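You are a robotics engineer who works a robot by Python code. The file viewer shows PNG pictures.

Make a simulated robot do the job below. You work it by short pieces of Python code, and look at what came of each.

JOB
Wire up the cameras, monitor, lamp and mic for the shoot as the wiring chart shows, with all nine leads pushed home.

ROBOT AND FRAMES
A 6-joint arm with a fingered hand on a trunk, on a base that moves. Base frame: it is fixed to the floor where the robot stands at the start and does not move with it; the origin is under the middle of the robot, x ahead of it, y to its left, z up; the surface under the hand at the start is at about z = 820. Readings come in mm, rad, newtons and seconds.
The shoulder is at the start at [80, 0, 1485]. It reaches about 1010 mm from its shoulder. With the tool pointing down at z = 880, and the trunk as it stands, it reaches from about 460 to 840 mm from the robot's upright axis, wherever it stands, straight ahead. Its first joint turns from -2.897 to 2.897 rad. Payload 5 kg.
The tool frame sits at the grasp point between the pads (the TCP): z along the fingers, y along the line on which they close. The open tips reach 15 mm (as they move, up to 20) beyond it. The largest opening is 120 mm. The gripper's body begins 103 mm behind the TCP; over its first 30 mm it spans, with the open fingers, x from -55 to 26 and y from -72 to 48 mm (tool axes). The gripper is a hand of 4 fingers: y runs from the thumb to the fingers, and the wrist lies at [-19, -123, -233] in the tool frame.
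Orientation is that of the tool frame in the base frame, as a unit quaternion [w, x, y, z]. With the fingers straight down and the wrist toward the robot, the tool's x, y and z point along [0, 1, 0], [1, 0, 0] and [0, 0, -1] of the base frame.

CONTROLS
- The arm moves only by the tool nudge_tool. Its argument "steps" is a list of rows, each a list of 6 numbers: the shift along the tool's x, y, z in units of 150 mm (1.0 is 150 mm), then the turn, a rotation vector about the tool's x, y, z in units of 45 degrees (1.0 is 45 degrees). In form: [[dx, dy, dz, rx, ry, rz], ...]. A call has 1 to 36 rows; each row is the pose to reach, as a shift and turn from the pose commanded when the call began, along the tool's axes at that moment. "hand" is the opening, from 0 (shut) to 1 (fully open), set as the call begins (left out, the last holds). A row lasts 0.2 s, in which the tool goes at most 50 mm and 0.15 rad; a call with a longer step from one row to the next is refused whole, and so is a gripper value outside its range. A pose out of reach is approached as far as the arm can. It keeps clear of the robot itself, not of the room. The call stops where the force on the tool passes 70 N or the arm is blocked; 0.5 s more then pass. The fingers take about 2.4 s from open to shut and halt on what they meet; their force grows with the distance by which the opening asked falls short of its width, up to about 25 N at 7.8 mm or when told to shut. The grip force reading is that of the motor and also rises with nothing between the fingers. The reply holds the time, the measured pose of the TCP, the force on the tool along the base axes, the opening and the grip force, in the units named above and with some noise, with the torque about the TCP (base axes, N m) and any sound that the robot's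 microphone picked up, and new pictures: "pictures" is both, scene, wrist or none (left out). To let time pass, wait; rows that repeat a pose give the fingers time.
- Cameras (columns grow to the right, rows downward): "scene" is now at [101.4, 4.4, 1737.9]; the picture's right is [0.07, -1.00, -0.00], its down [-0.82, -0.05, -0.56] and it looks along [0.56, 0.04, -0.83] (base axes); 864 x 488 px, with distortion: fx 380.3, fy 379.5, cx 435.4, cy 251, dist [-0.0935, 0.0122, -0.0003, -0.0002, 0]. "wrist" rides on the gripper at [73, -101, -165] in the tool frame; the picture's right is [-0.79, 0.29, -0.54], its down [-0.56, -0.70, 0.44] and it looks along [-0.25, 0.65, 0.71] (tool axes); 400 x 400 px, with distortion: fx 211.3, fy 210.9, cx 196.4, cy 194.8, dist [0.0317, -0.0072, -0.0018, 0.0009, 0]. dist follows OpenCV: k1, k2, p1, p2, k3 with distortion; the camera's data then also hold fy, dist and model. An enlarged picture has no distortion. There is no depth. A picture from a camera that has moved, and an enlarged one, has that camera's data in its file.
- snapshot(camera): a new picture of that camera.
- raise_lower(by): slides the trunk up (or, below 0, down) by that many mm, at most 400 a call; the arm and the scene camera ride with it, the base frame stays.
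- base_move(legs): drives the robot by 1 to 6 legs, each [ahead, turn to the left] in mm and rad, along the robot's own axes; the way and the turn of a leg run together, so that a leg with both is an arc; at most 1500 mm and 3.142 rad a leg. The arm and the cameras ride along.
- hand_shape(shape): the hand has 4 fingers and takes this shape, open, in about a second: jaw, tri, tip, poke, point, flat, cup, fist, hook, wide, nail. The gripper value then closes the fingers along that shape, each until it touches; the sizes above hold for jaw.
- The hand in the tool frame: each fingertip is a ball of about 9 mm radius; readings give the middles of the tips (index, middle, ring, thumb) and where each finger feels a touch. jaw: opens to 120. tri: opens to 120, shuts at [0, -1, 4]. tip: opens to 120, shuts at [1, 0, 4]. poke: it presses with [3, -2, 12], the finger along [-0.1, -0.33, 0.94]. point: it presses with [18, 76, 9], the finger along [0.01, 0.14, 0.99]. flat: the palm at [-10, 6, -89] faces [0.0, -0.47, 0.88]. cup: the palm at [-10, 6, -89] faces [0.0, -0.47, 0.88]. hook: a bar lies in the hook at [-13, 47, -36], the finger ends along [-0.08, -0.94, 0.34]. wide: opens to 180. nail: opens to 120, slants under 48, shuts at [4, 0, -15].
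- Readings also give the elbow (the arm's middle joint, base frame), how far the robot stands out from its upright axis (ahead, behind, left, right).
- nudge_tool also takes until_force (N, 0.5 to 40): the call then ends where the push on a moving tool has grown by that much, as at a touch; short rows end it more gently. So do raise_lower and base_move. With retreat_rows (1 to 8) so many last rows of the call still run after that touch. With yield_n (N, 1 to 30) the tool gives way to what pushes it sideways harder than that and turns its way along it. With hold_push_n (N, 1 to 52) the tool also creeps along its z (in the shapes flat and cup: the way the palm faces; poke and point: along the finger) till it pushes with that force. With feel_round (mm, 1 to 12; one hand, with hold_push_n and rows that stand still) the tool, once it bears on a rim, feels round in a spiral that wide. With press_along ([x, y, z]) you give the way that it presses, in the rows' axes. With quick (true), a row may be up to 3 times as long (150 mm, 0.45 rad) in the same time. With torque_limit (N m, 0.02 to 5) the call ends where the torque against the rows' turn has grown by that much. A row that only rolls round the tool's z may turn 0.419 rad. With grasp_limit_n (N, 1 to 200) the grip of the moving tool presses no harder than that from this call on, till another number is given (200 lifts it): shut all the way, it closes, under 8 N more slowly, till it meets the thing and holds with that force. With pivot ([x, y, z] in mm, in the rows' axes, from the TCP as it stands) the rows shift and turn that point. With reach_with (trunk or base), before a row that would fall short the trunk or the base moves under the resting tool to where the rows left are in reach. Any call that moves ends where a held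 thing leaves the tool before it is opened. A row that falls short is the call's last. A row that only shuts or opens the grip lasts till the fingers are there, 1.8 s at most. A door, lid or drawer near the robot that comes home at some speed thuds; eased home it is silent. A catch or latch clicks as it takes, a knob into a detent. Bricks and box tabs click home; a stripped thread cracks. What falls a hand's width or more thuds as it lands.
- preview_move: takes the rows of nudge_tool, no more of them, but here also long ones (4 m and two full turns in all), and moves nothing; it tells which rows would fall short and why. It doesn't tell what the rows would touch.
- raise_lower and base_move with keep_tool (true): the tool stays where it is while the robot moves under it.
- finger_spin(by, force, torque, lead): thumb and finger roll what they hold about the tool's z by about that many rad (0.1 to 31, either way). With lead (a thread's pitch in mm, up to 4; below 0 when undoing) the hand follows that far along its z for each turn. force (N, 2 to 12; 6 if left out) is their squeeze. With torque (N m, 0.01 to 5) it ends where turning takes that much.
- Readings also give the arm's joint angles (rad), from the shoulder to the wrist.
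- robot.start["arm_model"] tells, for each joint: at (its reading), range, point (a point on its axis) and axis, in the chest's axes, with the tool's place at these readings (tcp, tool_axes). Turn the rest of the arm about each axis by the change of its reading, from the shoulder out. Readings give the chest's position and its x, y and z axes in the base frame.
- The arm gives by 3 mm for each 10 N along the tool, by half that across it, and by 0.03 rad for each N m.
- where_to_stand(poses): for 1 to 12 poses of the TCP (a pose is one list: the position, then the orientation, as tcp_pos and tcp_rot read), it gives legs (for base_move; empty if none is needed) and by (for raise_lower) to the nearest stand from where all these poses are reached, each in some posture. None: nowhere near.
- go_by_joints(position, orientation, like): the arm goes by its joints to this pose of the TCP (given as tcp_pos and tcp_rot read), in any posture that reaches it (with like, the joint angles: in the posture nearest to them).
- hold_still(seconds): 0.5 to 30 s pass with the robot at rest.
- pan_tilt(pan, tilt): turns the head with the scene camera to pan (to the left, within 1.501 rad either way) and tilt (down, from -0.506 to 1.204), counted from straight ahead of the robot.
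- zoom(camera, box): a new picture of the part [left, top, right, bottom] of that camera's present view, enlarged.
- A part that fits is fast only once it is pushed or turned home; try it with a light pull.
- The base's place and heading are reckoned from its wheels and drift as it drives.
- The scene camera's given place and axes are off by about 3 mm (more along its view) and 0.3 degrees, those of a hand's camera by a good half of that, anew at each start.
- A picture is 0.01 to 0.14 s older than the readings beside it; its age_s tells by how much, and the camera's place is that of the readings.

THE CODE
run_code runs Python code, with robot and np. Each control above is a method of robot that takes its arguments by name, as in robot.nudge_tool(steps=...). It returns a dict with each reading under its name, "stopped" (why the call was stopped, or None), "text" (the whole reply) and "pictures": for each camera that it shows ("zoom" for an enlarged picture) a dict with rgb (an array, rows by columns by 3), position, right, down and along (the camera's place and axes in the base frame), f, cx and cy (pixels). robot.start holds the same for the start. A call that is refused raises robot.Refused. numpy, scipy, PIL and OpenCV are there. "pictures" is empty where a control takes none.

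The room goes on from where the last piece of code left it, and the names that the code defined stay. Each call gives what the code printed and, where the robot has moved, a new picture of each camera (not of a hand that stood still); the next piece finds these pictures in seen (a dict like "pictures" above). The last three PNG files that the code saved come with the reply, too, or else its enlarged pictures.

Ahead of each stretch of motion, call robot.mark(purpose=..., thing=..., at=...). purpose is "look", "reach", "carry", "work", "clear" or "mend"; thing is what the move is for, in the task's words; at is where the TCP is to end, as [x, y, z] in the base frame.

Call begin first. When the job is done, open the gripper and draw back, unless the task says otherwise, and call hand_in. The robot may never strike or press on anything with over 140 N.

Request:
begin()

```text
The code runs in /workdir/runs/start0.
clock: 0.0
tcp_pos: [519.0, -372.6, 1185.7]
tcp_rot: [0.0, 0.707, 0.707, -0.001]
contact_force: [0.4, -0.2, 0.1]
ft_torque: [-0.03, -0.01, 0.01]
width: 119.6
finger_force: 0.0
shape: jaw
fingertips: [[7.7, 67.7, 4.0], [-14.0, 69.2, 5.1], [-35.7, 69.4, 0.1], [0.4, -69.3, 1.4]]
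joint angles: [0.892, 0.611, 0.0, 1.873, 0.538, -1.984, -0.546]
elbow: [245.1, -204.6, 1172.1]
trunk travel left (down, up): [-764.0, 76.0]
robot x, y, heading: [2.8, -1.1, 0.002]
stands out: [611.0, 296.0, 338.0, 447.0]
chest position: [-0.1, -0.8, 1484.6]
chest axes: [[1.0, 0.0, -0.0001], [0.0, 1.0, 0.0001], [0.0001, -0.0001, 1.0]]
head pan, tilt: [0.066, 0.972]
at 0 s; pictures: scene, wrist
```

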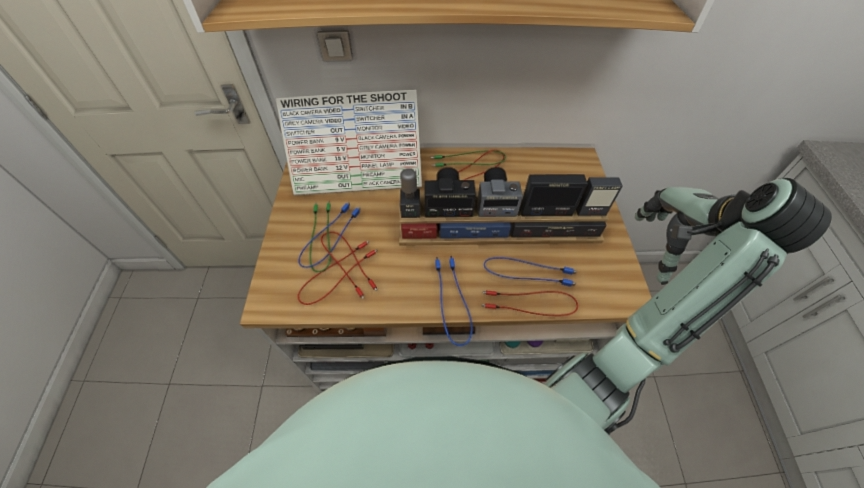

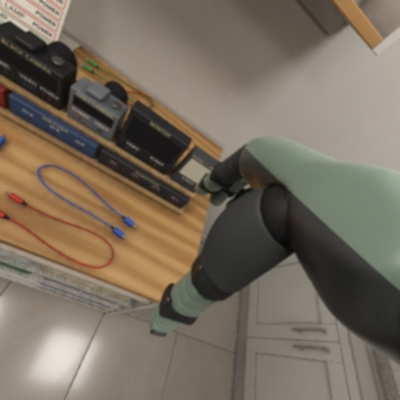

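```python
from PIL import Image
import cv2, json
print(robot.start.keys())
print(robot.start['arm_model'])
def save(p,name):
    Image.fromarray(p['rgb']).save(name)
for i,b in enumerate([[270,80,430,200],[390,160,510,250],[505,160,625,250]]):
    r=robot.zoom(camera='scene',box=b)
    p=r['pictures']['zoom']
    print({k:v for k,v in p.items() if k!='rgb'}, p['rgb'].shape)
    save(p,f'z{i}.png')
```

```text
dict_keys(['stopped', 'text', 'clock', 'tcp_pos', 'tcp_rot', 'contact_force', 'ft_torque', 'width', 'finger_force', 'shape', 'fingertips', 'joint angles', 'elbow', 'trunk travel left (down, up)', 'robot x, y, heading', 'stands out', 'chest position', 'chest axes', 'head pan, tilt', 'pictures', 'arm_model'])
{'at': [0.89274, 0.61139, 0.0, 1.87361, 0.53791, -1.98444, -0.54576], 'range': [[-2.86234, 2.86234], [-1.15192, 2.16421], [0.0, 0.0], [0.03491, 2.56563], [-2.86234, 2.86234], [-2.00713, 2.00713], [-3.00197, 3.00197]], 'point': [[79.9, 0.2, 105.1], [79.9, 0.2, 0.1], [123.9, -54.4, -99.9], [246.4, -206.5, -311.0], [307.3, -282.1, -248.5], [395.8, -391.9, -65.4], [437.9, -391.9, -121.3]], 'axis': [[0.0001, -0.0001, -1.0], [-0.7788, -0.6273, 0.0], [0.0, 0.0, 0.0], [-0.7788, -0.6273, 0.0], [0.3829, -0.4753, 0.7921], [-0.4142, -0.8548, -0.3127], [0.6021, 0.0003, -0.7984]], 'slides': [False, False, False, False, False, False, False], 'tcp': [518.8, -372.4, -298.4], 'tool_axes': [[-0.0002, 1.0, 0.0002], [1.0, 0.0002, 0.0004], [0.0004, 0.0002, -1.0]]}
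{'position': array([ 101.4,    4.4, 1737.9]), 'right': array([ 6.560e-02, -9.978e-01, -2.000e-04]), 'down': array([-0.8239, -0.0541, -0.5641]), 'along': array([ 0.5629,  0.0372, -0.8257]), 'f': 1461.2, 'cx': 772.0, 'cy': 683.1, 'age_s': 0.053} (486, 864, 3)
{'position': array([ 101.4,    4.4, 1737.9]), 'right': array([ 6.560e-02, -9.978e-01, -2.000e-04]), 'down': array([-0.8239, -0.0541, -0.5641]), 'along': array([ 0.5629,  0.0372, -0.8257]), 'f': 2032.5, 'cx': 352.8, 'cy': 491.5, 'age_s': 0.053} (486, 864, 3)
{'position': array([ 101.4,    4.4, 1737.9]), 'right': array([ 6.560e-02, -9.978e-01, -2.000e-04]), 'down': array([-0.8239, -0.0541, -0.5641]), 'along': array([ 0.5629,  0.0372, -0.8257]), 'f': 1991.8, 'cx': -262.3, 'cy': 491.4, 'age_s': 0.053} (486, 864, 3)
at 0 s; pictures: z0.png, z1.png, z2.png
```

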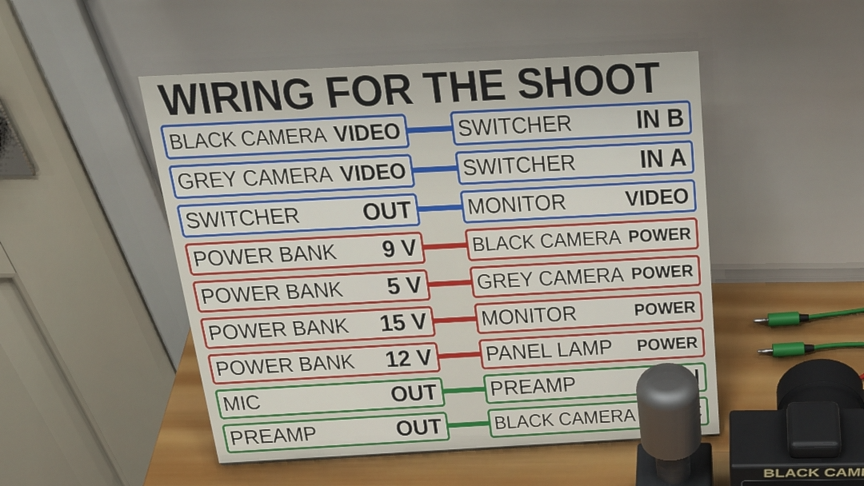

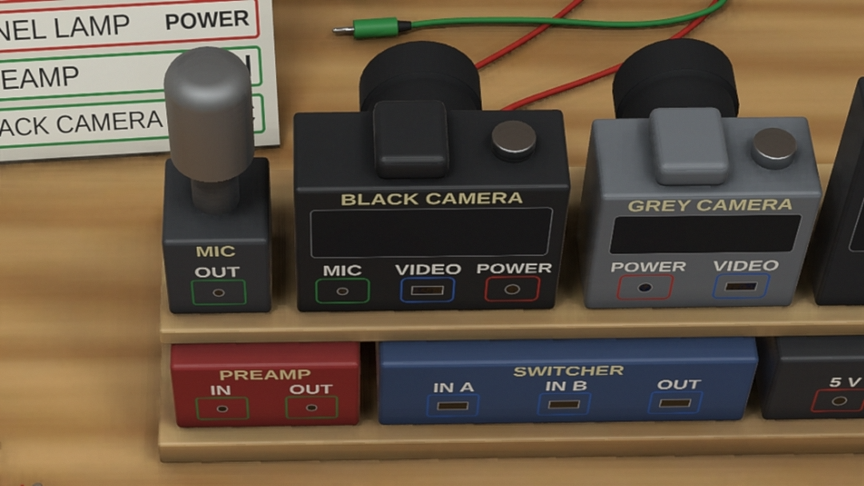

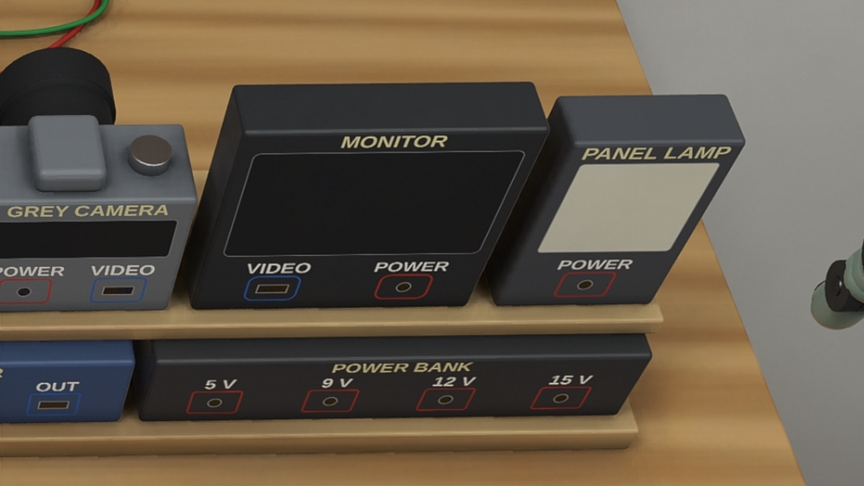

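```python
Z={}
for i,b in enumerate([[280,190,410,315],[415,240,595,355],[405,135,535,200]]):
    r=robot.zoom(camera='scene',box=b)
    p=r['pictures']['zoom']; Z[i]=p
    print({k:v for k,v in p.items() if k!='rgb'}, p['rgb'].shape)
    save(p,f'z{i}.png')
```

```text
{'position': array([ 101.4,    4.4, 1737.9]), 'right': array([ 6.560e-02, -9.978e-01, -2.000e-04]), 'down': array([-0.8239, -0.0541, -0.5641]), 'along': array([ 0.5629,  0.0372, -0.8257]), 'f': 1450.0, 'cx': 782.1, 'cy': 236.9, 'age_s': 0.053} (486, 864, 3)
{'position': array([ 101.4,    4.4, 1737.9]), 'right': array([ 6.560e-02, -9.978e-01, -2.000e-04]), 'down': array([-0.8239, -0.0541, -0.5641]), 'along': array([ 0.5629,  0.0372, -0.8257]), 'f': 1567.8, 'cx': 137.1, 'cy': 45.8, 'age_s': 0.053} (486, 864, 3)
{'position': array([ 101.4,    4.4, 1737.9]), 'right': array([ 6.560e-02, -9.978e-01, -2.000e-04]), 'down': array([-0.8239, -0.0541, -0.5641]), 'along': array([ 0.5629,  0.0372, -0.8257]), 'f': 2491.7, 'cx': 201.0, 'cy': 797.4, 'age_s': 0.053} (486, 864, 3)
at 0 s; pictures: z0.png, z1.png, z2.png
```

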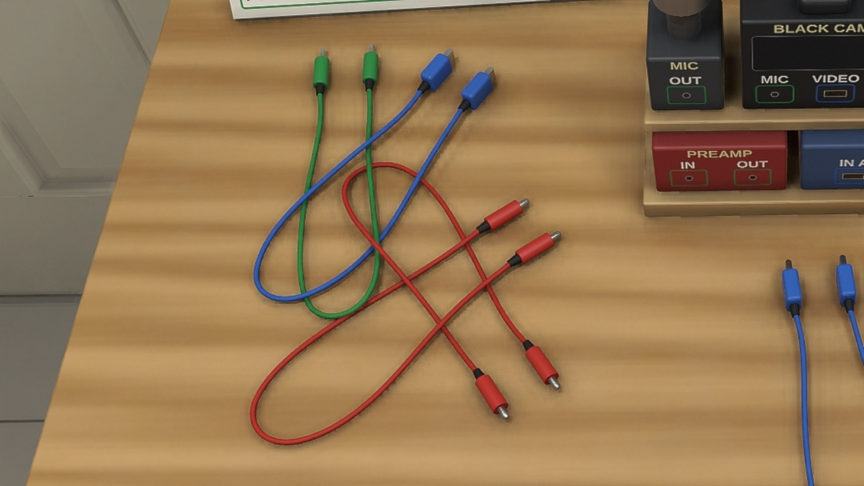

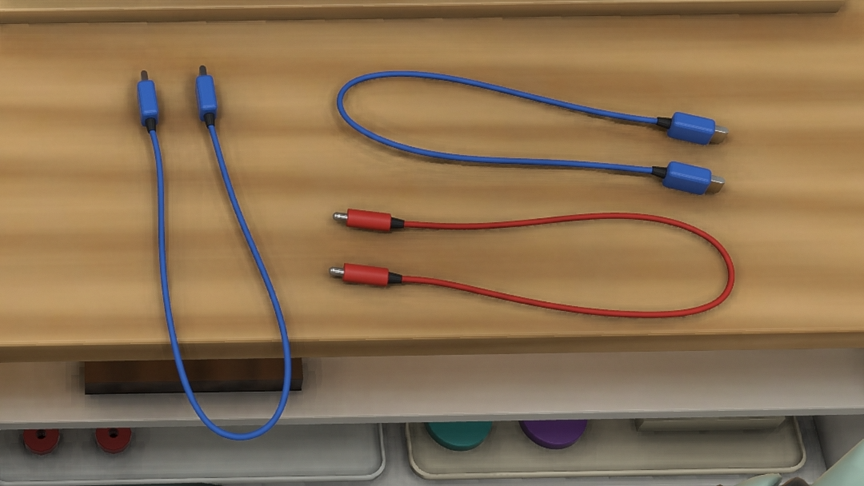

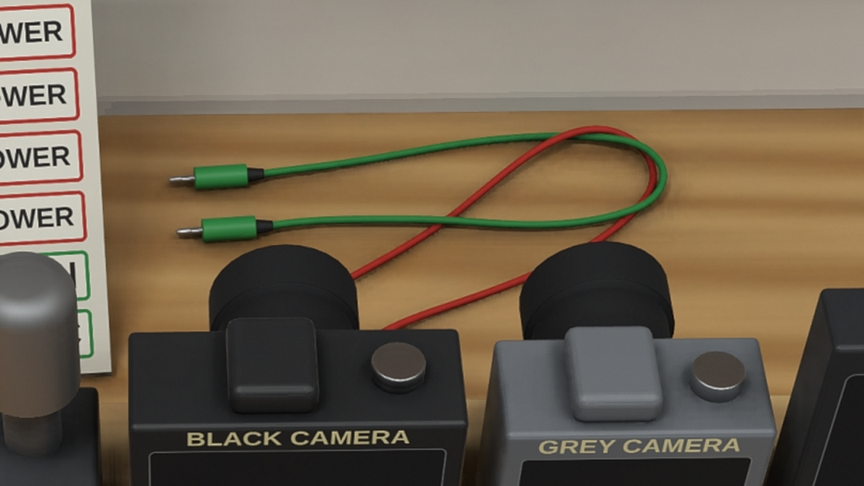

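```python
from scipy.spatial.transform import Rotation as Rot
np.set_printoptions(precision=3,suppress=True,linewidth=160)
def ray(p,u,v):
    if 'dist' in p and p['dist'] is not None:
        K=np.array([[p['f'],0,p['cx']],[0,p.get('fy',p['f']),p['cy']],[0,0,1.]])
        x,y=cv2.undistortPointsIter(np.array([[[u,v]]],float),K,np.array(p['dist'],float),None,None,(3,100,1e-9))[0,0]
    else:
        x=(u-p['cx'])/p['f']; y=(v-p['cy'])/p['f']
    d=x*np.array(p['right'])+y*np.array(p['down'])+np.array(p['along'])
    return np.array(p['position'],float), d/np.linalg.norm(d)
def onz(p,u,v,z):
    o,d=ray(p,u,v); return o+d*(z-o[2])/d[2]
def onplane(p,u,v,p0,n):
    o,d=ray(p,u,v); return o+d*np.dot(np.array(p0)-o,n)/np.dot(d,n)
def proj(p,X):
    X=np.atleast_2d(np.array(X,float))-np.array(p['position'])
    c=np.stack([X@np.array(p['right']),X@np.array(p['down']),X@np.array(p['along'])],1)
    if 'dist' in p and p['dist'] is not None:
        K=np.array([[p['f'],0,p['cx']],[0,p.get('fy',p['f']),p['cy']],[0,0,1.]])
        uv=cv2.projectPoints(c,np.zeros(3),np.zeros(3),K,np.array(p['dist'],float))[0][:,0]
    else:
        uv=c[:,:2]/c[:,2:]*p['f']+[p['cx'],p['cy']]
    return uv if len(uv)>1 else uv[0]
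def tri(rays):
    A=np.zeros((3,3));b=np.zeros(3)
    for o,d in rays:
        M=np.eye(3)-np.outer(d,d);A+=M;b+=M@o
    X=np.linalg.solve(A,b)
    return X,[np.linalg.norm(np.cross(X-o,d)) for o,d in rays]
S0=robot.start['pictures']['scene']
print({k:v for k,v in S0.items() if k!='rgb'})
for n,(u,v) in dict(FL=(241,321),FR=(652,313),BR=(596,148),standFL=(400,244),standFR=(604,242)).items():
    print(n,onz(S0,u,v,820))
for n,(k,u,v) in dict(g1=(0,321,72),g2=(0,371,66),b1=(0,437,72),b2=(0,478,90),r1=(0,503,215),r2=(0,537,247),r3=(0,492,393),r4=(0,541,364),bA=(1,148,100),bB=(1,206,95),bC=(1,692,128),bD=(1,688,178),rA=(1,369,221),rB=(1,366,275),gA=(2,221,177),gB=(2,229,229)).items():
    print(n,onz(Z[k],u,v,826))
for i,b in enumerate([[300,195,372,235],[420,245,492,285],[520,258,592,298]]):
    r=robot.zoom(camera='scene',box=b)
    p=r['pictures']['zoom']
    print({k:v for k,v in p.items() if k!='rgb'}, p['rgb'].shape)
    save(p,f'z{i}.png')
```

```text
{'position': array([ 101.4,    4.4, 1737.9]), 'right': array([ 0.066, -0.998, -0.   ]), 'down': array([-0.824, -0.054, -0.564]), 'along': array([ 0.563,  0.037, -0.826]), 'f': 380.3, 'cx': 435.4, 'cy': 251.0, 'fy': 379.5, 'dist': array([-0.093,  0.012, -0.   , -0.   ,  0.   ]), 'model': 'radial', 'age_s': 0.053}
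FL [467.492 547.226 820.   ]
FR [ 561.88  -553.754  820.   ]
BR [1226.921 -516.297  820.   ]
standFL [745.402 152.06  820.   ]
standFR [ 793.51  -461.643  820.   ]
g1 [862.713 436.292 826.   ]
g2 [871.859 396.556 826.   ]
b1 [868.981 340.694 826.   ]
b2 [852.047 303.352 826.   ]
r1 [729.371 261.157 826.   ]
r2 [701.649 230.272 826.   ]
r3 [575.749 242.053 826.   ]
r4 [601.341 211.107 826.   ]
bA [678.482  35.033 826.   ]
bB [685.172  -4.626 826.   ]
bC [ 680.218 -335.471  826.   ]
bD [ 640.684 -327.614  826.   ]
rA [ 594.441 -115.065  826.   ]
rB [ 555.273 -112.463  826.   ]
gA [1124.177   61.172  826.   ]
gB [1084.682   54.545  826.   ]
{'position': array([ 101.4,    4.4, 1737.9]), 'right': array([ 0.066, -0.998, -0.   ]), 'down': array([-0.824, -0.054, -0.564]), 'along': array([ 0.563,  0.037, -0.826]), 'f': 4457.9, 'cx': 1608.7, 'cy': 670.5, 'age_s': 0.053} (486, 864, 3)
{'position': array([ 101.4,    4.4, 1737.9]), 'right': array([ 0.066, -0.998, -0.   ]), 'down': array([-0.824, -0.054, -0.564]), 'along': array([ 0.563,  0.037, -0.826]), 'f': 4548.4, 'cx': 184.6, 'cy': 74.8, 'age_s': 0.053} (486, 864, 3)
{'position': array([ 101.4,    4.4, 1737.9]), 'right': array([ 0.066, -0.998, -0.   ]), 'down': array([-0.824, -0.054, -0.564]), 'along': array([ 0.563,  0.037, -0.826]), 'f': 4416.9, 'cx': -987.9, 'cy': -76.5, 'age_s': 0.053} (486, 864, 3)
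at 0 s; pictures: z0.png, z1.png, z2.png
```

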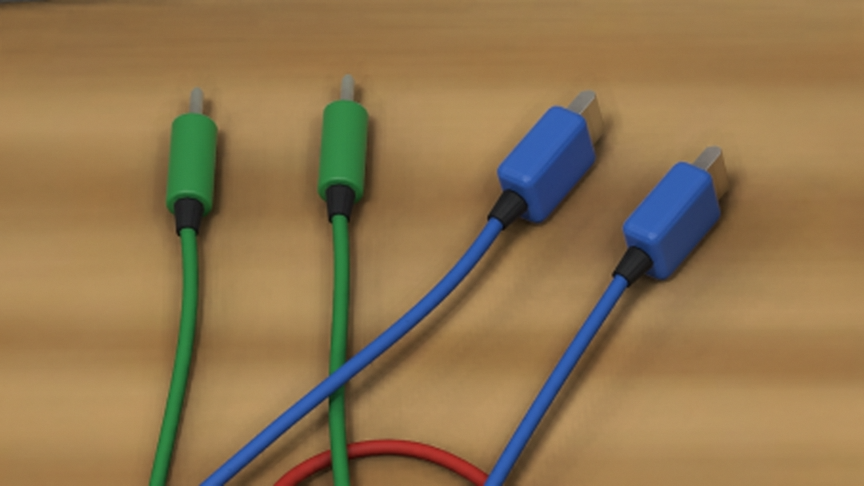

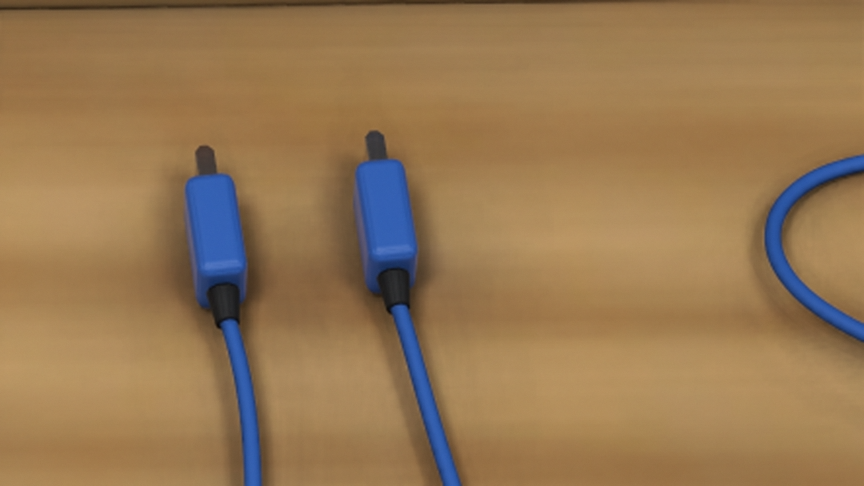

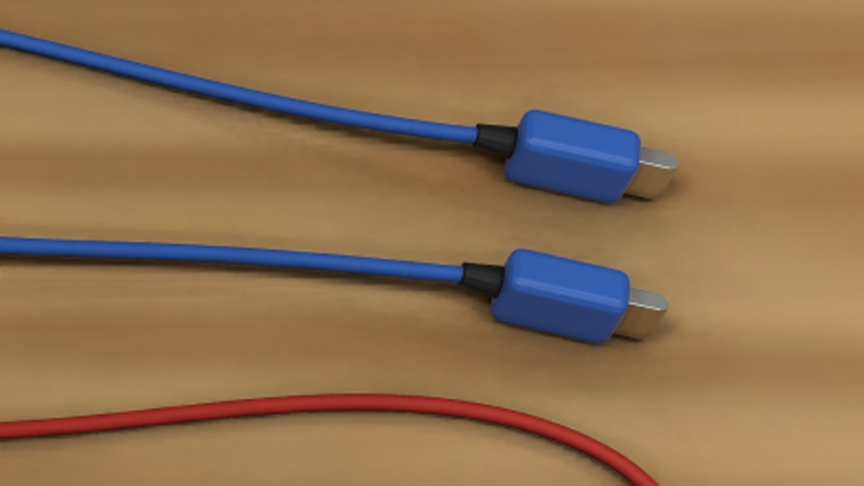

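```python
V0={}
for n,b in dict(L=[395,190,475,245],M=[465,190,545,245],R=[530,190,615,245],hand=[620,170,780,290]).items():
    r=robot.zoom(camera='scene',box=b)
    p=r['pictures']['zoom']; V0[n]=p
    print(n,{k:v for k,v in p.items() if k in('f','cx','cy')}, p['rgb'].shape)
save(V0['L'],'z0.png');save(V0['M'],'z1.png');save(V0['hand'],'z2.png')
```

```text
L {'f': 3349.1, 'cx': 435.7, 'cy': 539.7} (486, 864, 3)
M {'f': 3319.8, 'cx': -180.8, 'cy': 539.2} (486, 864, 3)
R {'f': 3273.8, 'cx': -769.4, 'cy': 538.5} (486, 864, 3)
hand {'f': 1411.1, 'cx': -616.3, 'cy': 328.1} (486, 864, 3)
at 0 s; pictures: z0.png, z1.png, z2.png
```

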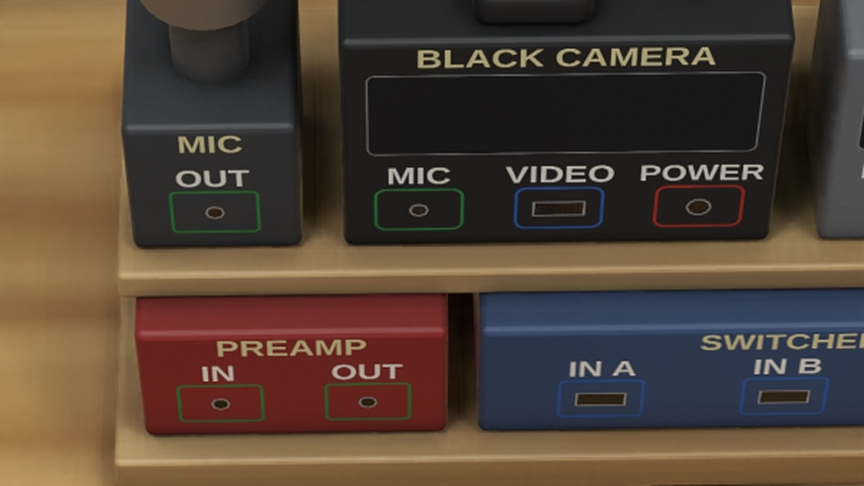

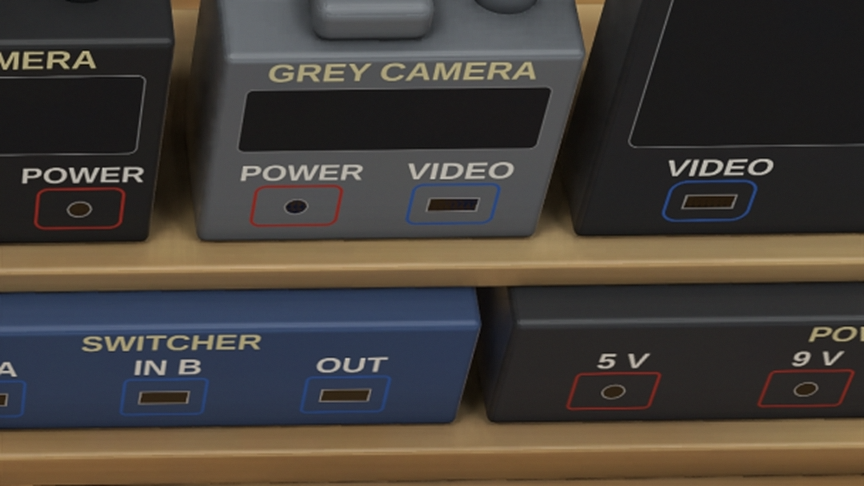

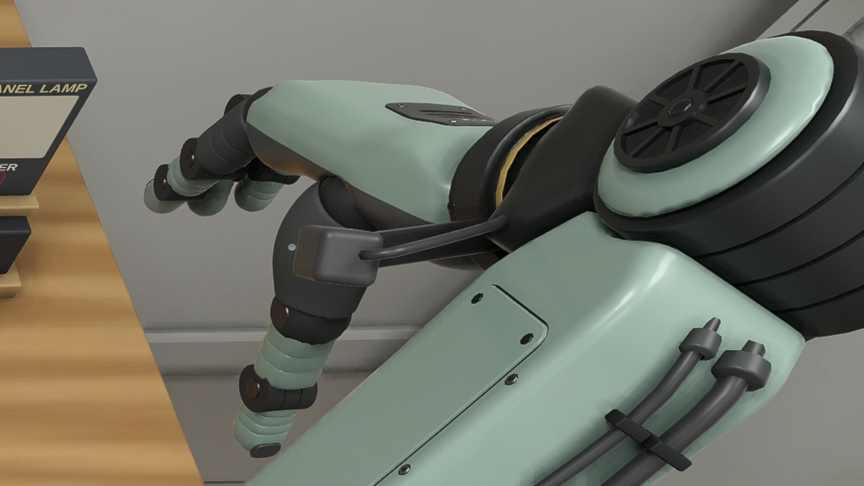

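```python
from scipy.optimize import least_squares
AM=robot.start['arm_model']
JI=[0,1,3,4,5,6]
AT=np.array(AM['at']); PT=np.array(AM['point']); AX=np.array(AM['axis']); RG=np.array(AM['range'])
for j in JI: AX[j]/=np.linalg.norm(AX[j])
R0=np.array(AM['tool_axes']).T; P0=np.array(AM['tcp'])
R0=Rot.from_matrix(R0).as_matrix()
def rotm(a,t):
    K=np.array([[0,-a[2],a[1]],[a[2],0,-a[0]],[-a[1],a[0],0]])
    return np.eye(3)+np.sin(t)*K+(1-np.cos(t))*K@K
def fk(q):
    R=np.eye(3);t=np.zeros(3);pts={}
    for j in JI:
        pts[j]=R@PT[j]+t
        Rj=rotm(AX[j],q[j]-AT[j]); tj=PT[j]-Rj@PT[j]
        t=R@tj+t; R=R@Rj
    return R@P0+t,R@R0,pts
def ik_local(p,R,q0):
    q=np.array(q0,float)
    def res(x):
        q[JI]=x; pp,RR,_=fk(q)
        return np.r_[(pp-p),200*Rot.from_matrix(RR@R.T).as_rotvec()]
    s=least_squares(res,np.clip(q[JI],RG[JI,0]+1e-4,RG[JI,1]-1e-4),bounds=(RG[JI,0],RG[JI,1]),max_nfev=60)
    q[JI]=s.x
    return q.copy(),np.linalg.norm(s.fun)
print(fk(AT)[2])
for j in JI: print(j,AX[j], R0.T@(PT[j]-P0), R0.T@AX[j])
q0=np.zeros(7); print(fk(q0))
print(robot.start['text'])
```

```text
{0: array([ 79.9,   0.2, 105.1]), 1: array([79.9,  0.2,  0.1]), 3: array([ 246.4, -206.5, -311. ]), 4: array([ 307.3, -282.1, -248.5]), 5: array([ 395.8, -391.9,  -65.4]), 6: array([ 437.9, -391.9, -121.3])}
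0 [ 0. -0. -1.] [ 372.768 -438.664 -403.601] [-0. -0.  1.]
1 [-0.779 -0.627  0.   ] [ 372.747 -438.706 -298.601] [-0.627 -0.779 -0.   ]
3 [-0.779 -0.627  0.   ] [ 165.952 -272.372   12.524] [-0.627 -0.779 -0.   ]
4 [ 0.383 -0.475  0.792] [  90.352 -211.462  -49.967] [-0.475  0.383 -0.792]
5 [-0.414 -0.855 -0.313] [ -19.429 -122.911 -233.053] [-0.855 -0.414  0.312]
6 [ 0.602  0.    -0.798] [ -19.448  -80.833 -177.136] [0.    0.602 0.799]
(array([   37.847,    19.565, -1006.969]), array([[ 0.   ,  0.799, -0.602],
       [ 1.   , -0.   , -0.   ],
       [-0.   , -0.602, -0.799]]), {0: array([ 79.9,   0.2, 105.1]), 1: array([79.896,  0.188,  0.1  ]), 3: array([ 118.644,    0.149, -406.998]), 4: array([  79.898,    0.141, -515.76 ]), 5: array([  79.928,    0.18 , -746.874]), 6: array([  79.897,    0.133, -816.855])})
clock: 0.0
tcp_pos: [519.0, -372.6, 1185.7]
tcp_rot: [0.0, 0.707, 0.707, -0.001]
contact_force: [0.4, -0.2, 0.1]
ft_torque: [-0.03, -0.01, 0.01]
width: 119.6
finger_force: 0.0
shape: jaw
fingertips: [[7.7, 67.7, 4.0], [-14.0, 69.2, 5.1], [-35.7, 69.4, 0.1], [0.4, -69.3, 1.4]]
joint angles: [0.892, 0.611, 0.0, 1.873, 0.538, -1.984, -0.546]
elbow: [245.1, -204.6, 1172.1]
trunk travel left (down, up): [-764.0, 76.0]
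robot x, y, heading: [2.8, -1.1, 0.002]
stands out: [611.0, 296.0, 338.0, 447.0]
chest position: [-0.1, -0.8, 1484.6]
chest axes: [[1.0, 0.0, -0.0001], [0.0, 1.0, 0.0001], [0.0001, -0.0001, 1.0]]
head pan, tilt: [0.066, 0.972]
at 0 s; pictures: none, as the robot has not moved
```

```python
W0={}
for n,b in dict(a=[0,40,130,170],b=[90,100,220,230]).items():
    r=robot.zoom(camera='wrist',box=b)
    p=r['pictures']['zoom']; W0[n]=p
    print(n,{k:v for k,v in p.items() if k!='rgb'}, p['rgb'].shape)
save(W0['a'],'z0.png');save(W0['b'],'z1.png');save(V0['R'],'z2.png')
```

```text
a {'position': array([ 418.6, -299.3, 1351.6]), 'right': array([ 0.289, -0.789,  0.542]), 'down': array([-0.7  , -0.56 , -0.443]), 'along': array([ 0.653, -0.252, -0.714]), 'f': 660.6, 'cx': 603.1, 'cy': 475.1, 'age_s': 0.053} (400, 400, 3)
b {'position': array([ 418.6, -299.3, 1351.6]), 'right': array([ 0.289, -0.789,  0.542]), 'down': array([-0.7  , -0.56 , -0.443]), 'along': array([ 0.653, -0.252, -0.714]), 'f': 653.0, 'cx': 326.9, 'cy': 291.0, 'age_s': 0.053} (400, 400, 3)
at 0 s; pictures: z0.png, z1.png, z2.png
```

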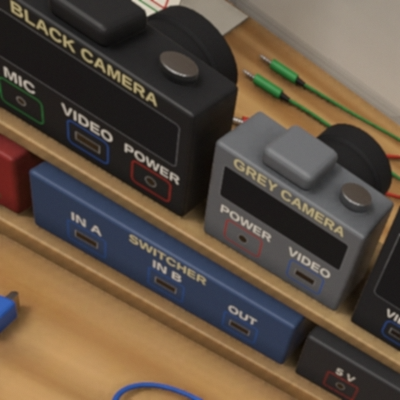

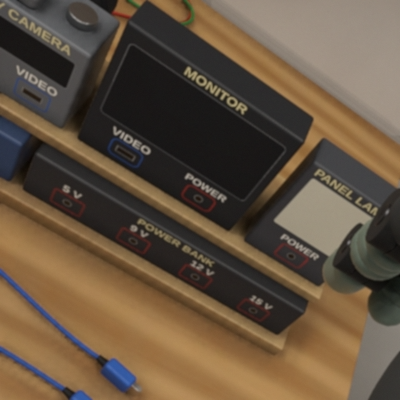

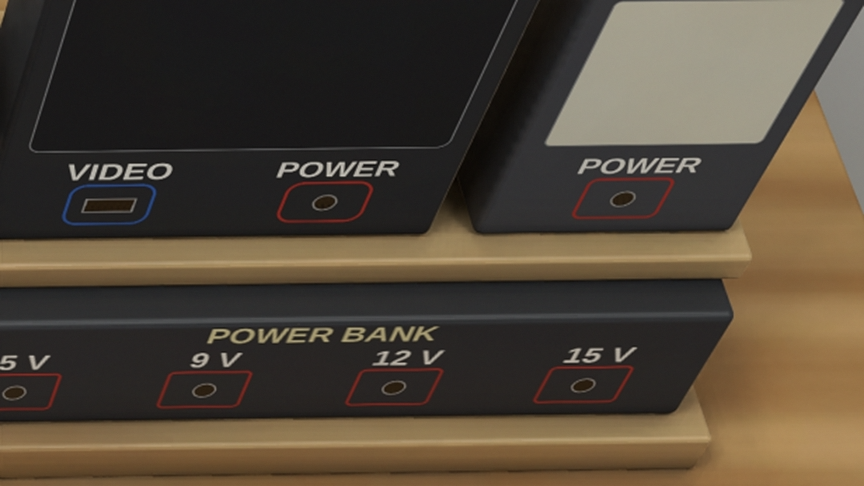

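```python
sc0=dict(MICOUT=('L',215,212),BCMIC=('L',419,210),BCVID=('L',559,208),BCPOW=('L',698,207),PREIN=('L',221,404),PREOUT=('L',368,402),SWA=('L',601,400),SWB=('M',164,398),SWOUT=('M',345,395),GCPOW=('M',296,206),GCVID=('M',453,205),MONVID=('M',709,202),V5=('M',613,392),V9=('R',204,390),V12=('R',393,388),V15=('R',582,385),MONPOW=('R',324,202),LAMP=('R',623,199))
w0=dict(BCMIC=('a',21,101),BCVID=('a',87,141),BCPOW=('a',151,181),GCPOW=('a',243,239),GCVID=('a',305,277),SWA=('a',87,239),SWB=('a',165,284),SWOUT=('a',239,327),V5=('b',68,202),V9=('b',133,240),V12=('b',195,276),V15=('b',255,310),MONVID=('b',126,153),MONPOW=('b',199,197),LAMP=('b',292,255))
SK0={}
for n in w0:
    a=sc0[n];b=w0[n]
    X,e=tri([ray(V0[a[0]],a[1],a[2]),ray(W0[b[0]],b[1],b[2])]); SK0[n]=X
    print(n,X,np.round(e,1))
print('green tips',tri([ray(Z[2],170,181),ray(W0['a'],262,57)]),tri([ray(Z[2],178,233),ray(W0['a'],245,73)]))
print('mon top right',tri([ray(S0,586,186),ray(W0['b'],306,141)]))
```

```text
BCMIC [789.389  55.213 913.73 ] [0.6 0.6]
BCVID [792.415  10.628 915.084] [0.3 0.3]
BCPOW [797.42  -33.701 913.349] [0.2 0.2]
GCPOW [ 804.076 -103.636  912.228] [0.4 0.4]
GCVID [ 808.217 -154.327  912.399] [0. 0.]
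SWA [769.807  -6.523 844.557] [0.3 0.3]
SWB [774.285 -66.987 845.544] [0.2 0.2]
SWOUT [ 780.175 -127.704  844.558] [0.3 0.3]
V5 [ 790.654 -218.444  841.268] [0.4 0.4]
V9 [ 795.152 -283.22   842.54 ] [0.2 0.2]
V12 [ 803.265 -349.25   838.892] [0.3 0.3]
V15 [ 818.869 -419.994  826.63 ] [0.7 0.7]
MONVID [ 817.386 -237.799  910.152] [0.4 0.4]
MONPOW [ 823.366 -308.672  911.241] [0.9 0.9]
LAMP [ 834.719 -409.098  907.681] [1.2 1.2]
green tips (array([1140.012,   89.778,  807.675]), [np.float64(0.18237575785889493), np.float64(0.1823757578595488)]) (array([1100.325,   82.743,  806.478]), [np.float64(0.3841366988073211), np.float64(0.3841366988072811)])
mon top right (array([ 822.036, -346.199, 1029.58 ]), [np.float64(5.499458964804877), np.float64(5.499458964804785)])
at 0 s; pictures: none, as the robot has not moved
```

```python
def Rtool(psi,alpha=0,roll=0):
    # psi: heading of tool x (deg), alpha: lean back (deg), roll about the horizontal heading axis (deg)
    p=np.radians(psi);a=np.radians(alpha)
    h=np.array([np.cos(p),np.sin(p),0]);up=np.array([0,0,1.])
    x=h*np.cos(a)+up*np.sin(a); z=h*np.sin(a)-up*np.cos(a); y=np.cross(z,x)
    return rotm(h,np.radians(roll))@np.stack([x,y,z],1)
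def ik_all(p,R,chest,yaw=0):
    Rz=rotm(np.array([0,0,1.]),yaw)
    pl=Rz.T@(np.array(p,float)-np.array(chest)); Rl=Rz.T@R
    w=pl+Rl@np.array([-19.43,-122.9,-233.05]); az=-np.arctan2(w[1],w[0]-80)
    sols=[]
    for s5,s6,s7 in [(0,-1.5,0),(1.5,-1.5,-1.5),(-1.5,-1.5,1.5),(1.5,-1.5,1.5),(-1.5,-1.5,-1.5),(2.5,1.5,0),(-2.5,1.5,0),(1.5,1.5,1.5),(-1.5,1.5,-1.5),(1.5,1.5,-1.5),(-1.5,1.5,1.5)]:
        q,e=ik_local(pl,Rl,[az,0.6,0,1.3,s5,s6,s7])
        if e<1.0 and not any(np.abs(q-s).max()<0.05 for s in sols): sols.append(q)
    return sols
def show(p,R,chest,name='',yaw=0):
    s=ik_all(p,R,chest,yaw)
    Rz=rotm(np.array([0,0,1.]),yaw)
    print(name,'NONE' if not s else '', ' | '.join(str(np.round(q[JI],2))+' elb'+str(np.round(Rz@fk(q)[2][3]+chest)) for q in s))
P=dict(insL=([750,125,848],5,25),insR=([785,-410,848],5,25),insU=([795,-100,915],5,25),g1=([863,436,826],0,25),b2=([852,303,826],-30,25),r1=([729,261,826],-55,25),r3=([576,242,826],-140,25),bA=([678,35,826],5,25),bC=([680,-335,826],-98,25),rB=([555,-112,826],90,25),gB=([1085,55,826],95,25))
for chest in [(100,0,1400),(170,0,1400),(170,0,1500)]:
    print(chest)
    for n,(p,psi,a) in P.items(): show(p,Rtool(psi,a),np.array(chest),n)
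```

```text
(100, 0, 1400)
insL  [-0.49  0.31  1.45 -0.76 -1.64  2.02] elb[ 323.   77. 1025.] | [-0.49  0.31  1.45  2.38  1.64 -1.12] elb[ 323.   77. 1025.]
insR  [ 0.56  0.48  1.19 -0.34 -0.98  1.16] elb[ 368. -117. 1057.] | [ 0.56  0.48  1.19  2.8   0.98 -1.98] elb[ 368. -117. 1057.]
insU  [-0.02  0.31  1.66 -0.62 -1.5   1.55] elb[ 340.    4. 1024.] | [-0.02  0.31  1.66  2.52  1.5  -1.59] elb[ 340.    4. 1024.]
g1 NONE 
b2 NONE 
r1 NONE 
r3 NONE 
bA  [-0.38  0.05  1.73 -0.74 -1.57  1.93] elb[235.  22. 995.] | [-0.38  0.05  1.73  2.4   1.57 -1.22] elb[235.  22. 995.]
bC NONE 
rB  [ 0.74 -0.09  1.89  0.71 -1.52 -0.52] elb[180.   0. 991.] | [ 0.74 -0.09  1.89 -2.43  1.52  2.62] elb[180.   0. 991.]
gB NONE 
(170, 0, 1400)
insL  [-0.57  0.16  1.66 -0.77 -1.73  2.03] elb[ 338.   56. 1005.] | [-0.57  0.16  1.66  2.37  1.73 -1.11] elb[ 337.   56. 1005.]
insR  [ 0.63  0.32  1.44 -0.27 -1.04  1.05] elb[ 383.  -97. 1026.] | [ 0.63  0.32  1.44  2.86  1.04 -2.08] elb[ 383.  -96. 1026.]
insU  [-0.03  0.14  1.88 -0.62 -1.56  1.52] elb[ 347.    3. 1003.] | [-0.03  0.14  1.88  2.52  1.56 -1.63] elb[ 347.    3. 1003.]
g1 NONE 
b2 NONE 
r1 NONE 
r3 NONE 
bA  [-0.45 -0.11  1.9  -0.75 -1.63  1.97] elb[246.  -2. 991.] | [-0.45 -0.11  1.9   2.39  1.64 -1.17] elb[246.  -2. 991.]
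bC  [ 0.4   0.67  0.8  -0.55 -2.    2.94] elb[ 510. -108. 1104.] | [ 0.4   0.67  0.8   2.59  2.   -0.2 ] elb[ 510. -108. 1104.]
rB  [ 0.9  -0.21  2.    0.75 -1.62 -0.65] elb[220.  38. 994.] | [ 0.9  -0.21  2.   -2.39  1.62  2.5 ] elb[220.  38. 994.]
gB NONE 
(170, 0, 1500)
insL  [-0.57  0.16  1.36 -0.76 -1.52  2.24] elb[ 338.   56. 1105.] | [-0.57  0.16  1.36  2.38  1.52 -0.9 ] elb[ 338.   56. 1105.]
insR  [ 0.63  0.34  1.11 -0.35 -0.75  1.17] elb[ 390. -102. 1129.] | [ 0.63  0.34  1.11  2.8   0.75 -1.97] elb[ 390. -102. 1129.]
insU  [-0.03  0.1   1.65 -0.64 -1.32  1.69] elb[ 327.    2. 1099.] | [-0.03  0.1   1.65  2.5   1.32 -1.46] elb[ 327.    2. 1099.]
g1 NONE 
b2 NONE 
r1 NONE 
r3  [-0.42  0.49  0.81  0.53 -1.85 -1.7 ] elb[ 455.   93. 1159.] | [-0.42  0.49  0.81 -2.61  1.85  1.44] elb[ 455.   93. 1159.]
bA  [-0.45 -0.1   1.6  -0.76 -1.42  2.17] elb[ 249.   -0. 1091.] | [-0.45 -0.1   1.6   2.38  1.42 -0.97] elb[ 249.   -0. 1091.]
bC NONE 
rB  [ 0.9  -0.2   1.7   0.76 -1.4  -0.85] elb[ 223.   34. 1094.] | [ 0.9  -0.2   1.7  -2.38  1.4   2.29] elb[ 223.   35. 1094.]
gB NONE
at 0 s; pictures: none, as the robot has not moved
```

```python
robot.mark(purpose='reach',thing='red lead at the table front',at=[519,-372,1085])
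r=robot.raise_lower(by=-100); print(r['text'])
r=robot.hand_shape(shape='nail'); print(r['text'])
V1={}
for n,b in dict(L=[395,165,475,225],M=[470,165,550,225],R=[545,165,635,225],hand=[620,170,780,290]).items():
    V1[n]=robot.zoom(camera='scene',box=b)['pictures']['zoom']
save(V1['L'],'z0.png');save(V1['R'],'z1.png');save(V1['hand'],'z2.png')
```

```text
clock: 1.8
tcp_pos: [519.6, -373.5, 1086.2]
tcp_rot: [0.0, 0.707, 0.707, -0.001]
contact_force: [0.0, -0.2, -0.5]
ft_torque: [0.02, 0.05, 0.01]
width: 119.6
finger_force: 0.1
shape: jaw
fingertips: [[7.7, 67.7, 4.0], [-14.0, 69.2, 5.1], [-35.7, 69.4, 0.1], [0.4, -69.3, 1.4]]
joint angles: [0.894, 0.609, 0.0, 1.871, 0.538, -1.981, -0.548]
elbow: [244.7, -205.1, 1074.6]
trunk travel left (down, up): [-664.0, 176.0]
robot x, y, heading: [2.8, -1.1, 0.002]
stands out: [611.0, 296.0, 338.0, 447.0]
chest position: [0.4, -1.2, 1388.0]
chest axes: [[1.0, 0.0, 0.0002], [0.0, 1.0, 0.0], [-0.0002, 0.0, 1.0]]
head pan, tilt: [0.066, 0.972]
clock: 2.7
tcp_pos: [519.8, -373.6, 1085.8]
tcp_rot: [0.0, 0.707, 0.707, -0.001]
contact_force: [-0.6, 0.7, 0.7]
ft_torque: [0.04, -0.02, 0.01]
width: 116.0
finger_force: 0.1
shape: nail
fingertips: [[0.7, 64.2, 5.4], [-12.1, -4.2, -54.5], [-32.8, -8.3, -60.1], [-0.1, -70.2, 1.7]]
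joint angles: [0.894, 0.609, 0.0, 1.871, 0.536, -1.981, -0.548]
elbow: [244.7, -205.1, 1074.6]
trunk travel left (down, up): [-664.0, 176.0]
robot x, y, heading: [2.8, -1.1, 0.002]
stands out: [595.0, 296.0, 338.0, 447.0]
chest position: [0.6, -1.4, 1388.0]
chest axes: [[1.0, 0.0, 0.0], [0.0, 1.0, 0.0002], [0.0, -0.0002, 1.0]]
head pan, tilt: [0.066, 0.972]
at 3 s; pictures: scene, wrist, z0.png, z1.png, z2.png
```

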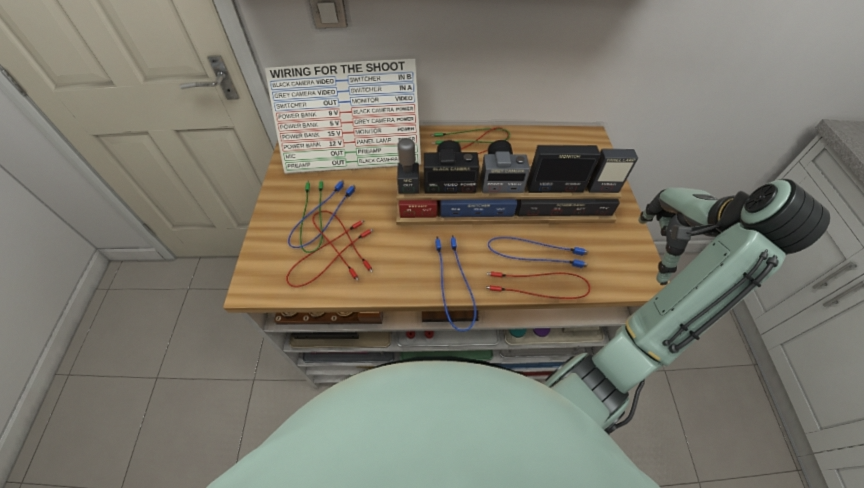

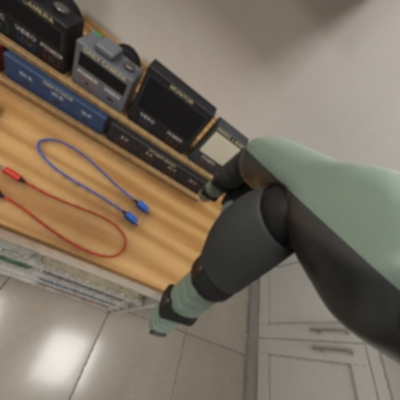

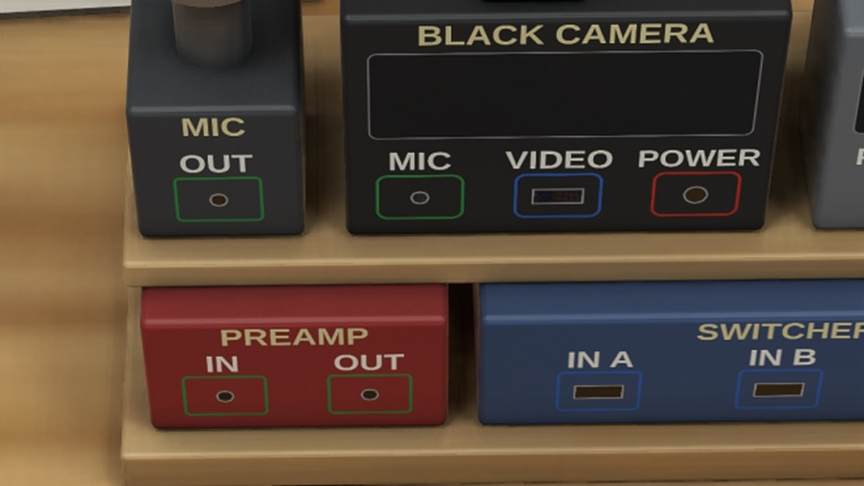

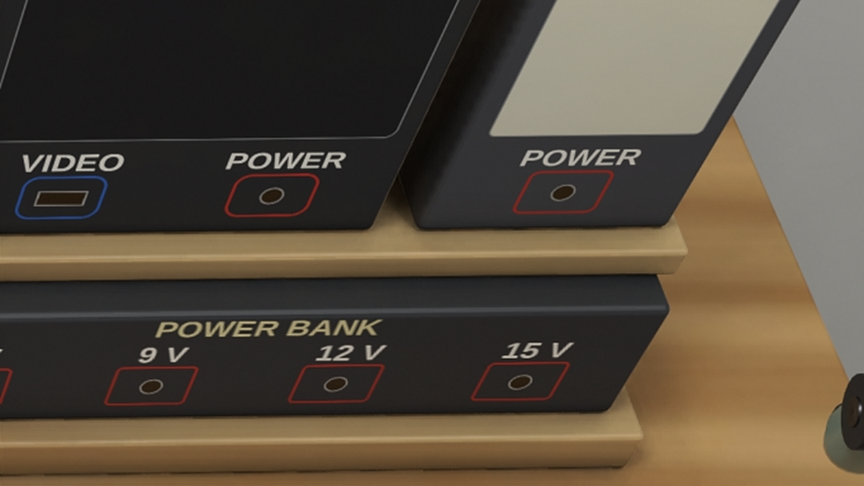

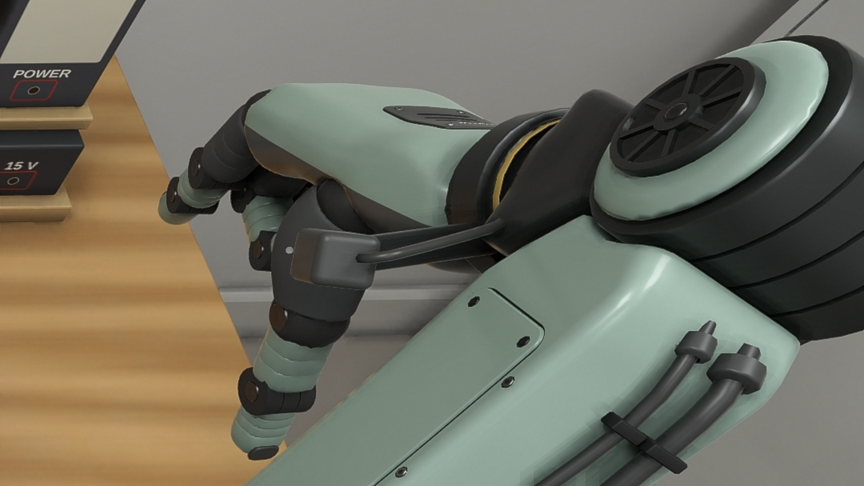

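```python
sc1=dict(MICOUT=('L',219,199.5),BCMIC=('L',420,197.5),BCVID=('L',558,196),BCPOW=('L',695,194.5),PREIN=('L',225.5,396.5),PREOUT=('L',370,394.5),SWA=('L',598.5,392),SWB=('L',778,390),MONVID=('R',61,198.5),V9=('R',151,386.5),V12=('R',336,384.5),V15=('R',520,382),MONPOW=('R',271.5,196),LAMP=('R',563,192.5))
print(V1['L']['position'],V1['L']['along'],V0['L']['along'])
for n in sc1:
    a=sc0[n];b=sc1[n]
    X,e=tri([ray(V0[a[0]],a[1],a[2]),ray(V1[b[0]],b[1],b[2])])
    print(n,X,np.round(e,1))
for n,b in dict(red=[478,262,528,300],blue=[420,228,475,260]).items():
    V1[n]=robot.zoom(camera='scene',box=b)['pictures']['zoom']
W1=robot.zoom(camera='wrist',box=[0,130,160,290])['pictures']['zoom']
save(V1['red'],'z0.png');save(V1['blue'],'z1.png');save(W1,'z2.png')
print(V1['red']['f'],V1['blue']['f'],W1['f'])
```

```text
[ 101.3    4.4 1640.4] [ 0.563  0.037 -0.826] [ 0.563  0.037 -0.826]
MICOUT [774.048 118.079 927.125] [0.2 0.2]
BCMIC [778.355  54.175 927.936] [0.2 0.2]
BCVID [783.101  10.377 926.667] [0.2 0.2]
BCPOW [784.498 -33.118 928.876] [0.1 0.1]
PREIN [749.199 117.256 859.563] [0.2 0.2]
PREOUT [752.492  69.354 860.431] [0.2 0.2]
SWA [755.968  -6.356 863.498] [0.1 0.1]
SWB [762.919 -65.832 860.909] [0.1 0.1]
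MONVID [ 799.457 -232.127  930.118] [0.3 0.3]
V9 [ 781.364 -277.825  859.91 ] [0.2 0.2]
V12 [ 784.609 -340.382  862.064] [0.3 0.3]
V15 [ 790.875 -404.166  860.953] [0.3 0.3]
MONPOW [ 809.53  -303.162  925.675] [0.3 0.3]
LAMP [ 815.712 -398.798  927.345] [0.1 0.1]
4815.0 4979.7 529.6
at 3 s; pictures: z0.png, z1.png, z2.png
```

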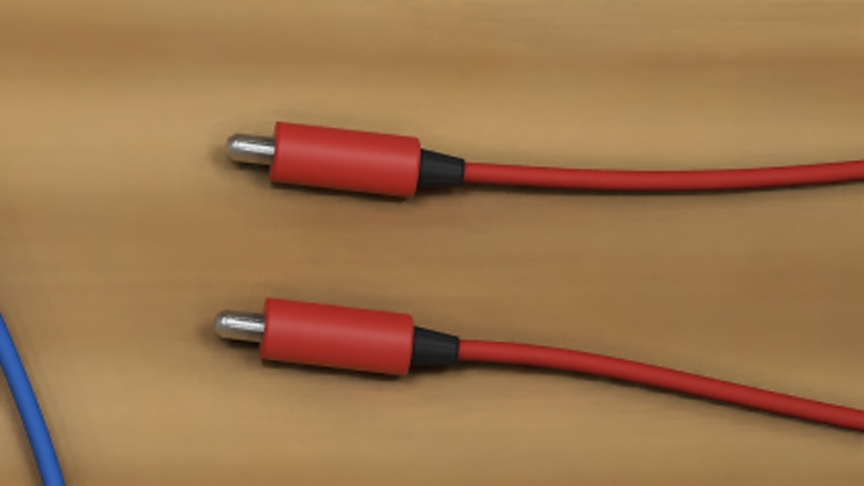

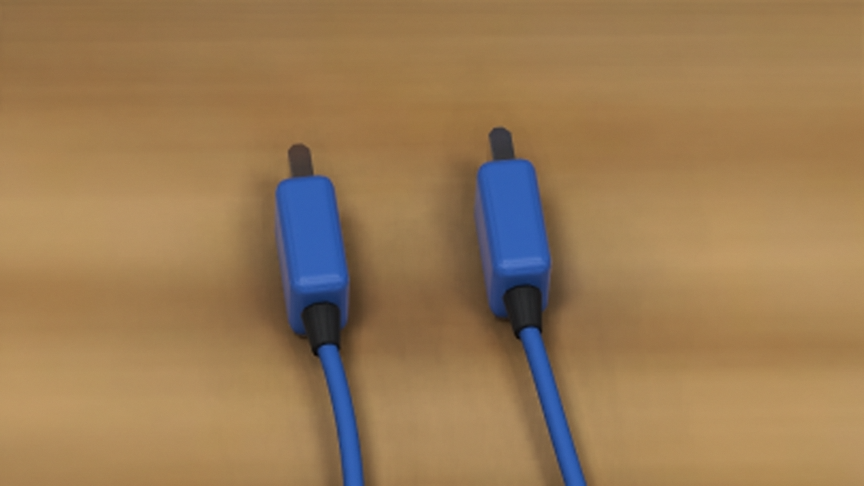

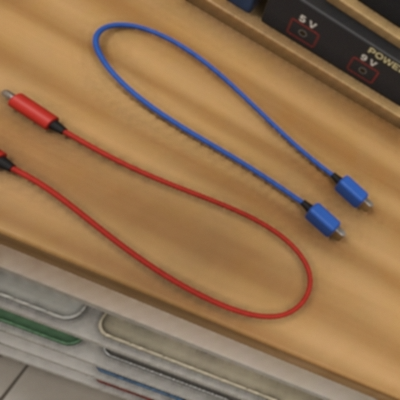

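```python
robot.mark(purpose='reach',thing='red lead at the table front',at=[660,-325,1086])
r=robot.base_move(legs=[[110,0.08]]); print(r['text'])
LAST=r
```

```text
clock: 4.1
tcp_pos: [658.2, -324.1, 1087.6]
tcp_rot: [0.0, 0.677, 0.736, 0.001]
contact_force: [-0.8, -0.3, 0.7]
ft_torque: [0.01, -0.07, 0.01]
width: 115.0
finger_force: 0.1
shape: nail
fingertips: [[0.0, 68.5, 3.6], [-11.7, -3.9, -55.9], [-33.9, -7.4, -63.9], [-0.1, -70.2, 1.7]]
joint angles: [0.894, 0.609, 0.0, 1.871, 0.536, -1.981, -0.548]
elbow: [374.1, -181.5, 1076.8]
trunk travel left (down, up): [-667.0, 173.0]
robot x, y, heading: [111.7, 1.8, 0.086]
stands out: [597.0, 296.0, 338.0, 447.0]
chest position: [108.7, 4.2, 1387.4]
chest axes: [[0.9965, 0.0832, 0.0018], [-0.0832, 0.9965, 0.0002], [-0.0018, -0.0003, 1.0]]
head pan, tilt: [0.066, 0.972]
at 4 s; pictures: scene, wrist
```

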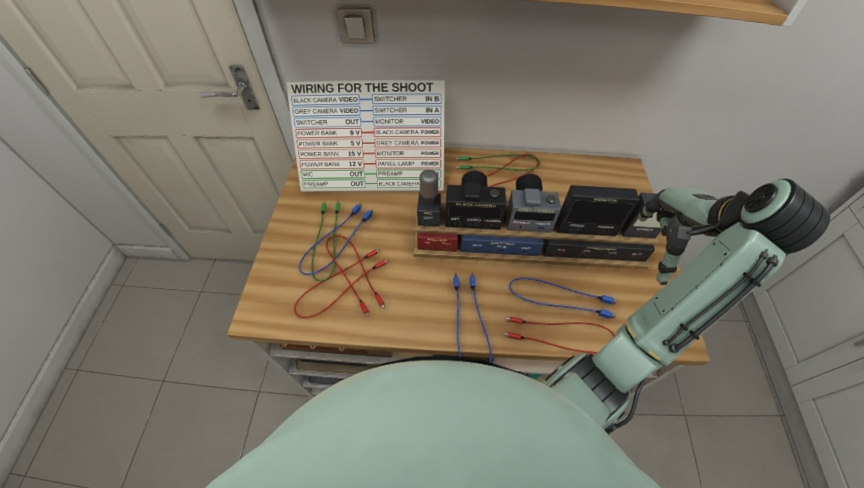

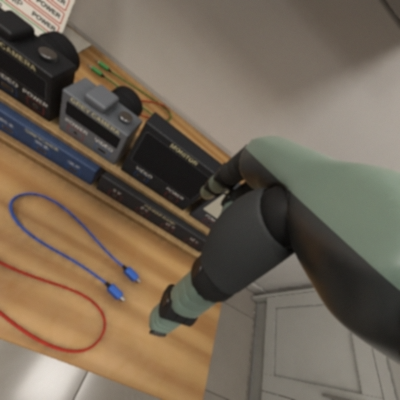

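```python
def zm(cam,box):
    return robot.zoom(camera=cam,box=[float(b) for b in box])['pictures']['zoom']
def zoom_at(cam,X,half):
    p=robot.snapshot(camera=cam)['pictures'][cam]
    u,v=proj(p,X)
    H,W=p['rgb'].shape[:2]
    hw=half; hh=half*(486/864 if cam=='scene' else 1)
    u=np.clip(u,hw,W-hw); v=np.clip(v,hh,H-hh)
    return zm(cam,[u-hw,v-hh,u+hw,v+hh])
def up(p,k):
    # upscaled copy of a picture with its camera data
    q=dict(p); q['rgb']=cv2.resize(p['rgb'],None,fx=k,fy=k,interpolation=cv2.INTER_CUBIC)
    q['f']=p['f']*k; q['cx']=(p['cx']+0.5)*k-0.5; q['cy']=(p['cy']+0.5)*k-0.5
    if 'fy' in p: q['fy']=p['fy']*k
    return q
V2={}
V2['L']=zm('scene',[412,205,512,261]);V2['R']=zm('scene',[510,212,660,270])
W2=up(zm('wrist',[55,105,215,265]),2)
save(V2['L'],'z0.png');save(V2['R'],'z1.png');save(W2,'z2.png')
print(V2['L']['position'],W2['position'])
```

```text
[ 209.2   17.1 1640.6] [ 552.3 -260.9 1253.4]
at 4 s; pictures: z0.png, z1.png, z2.png
```

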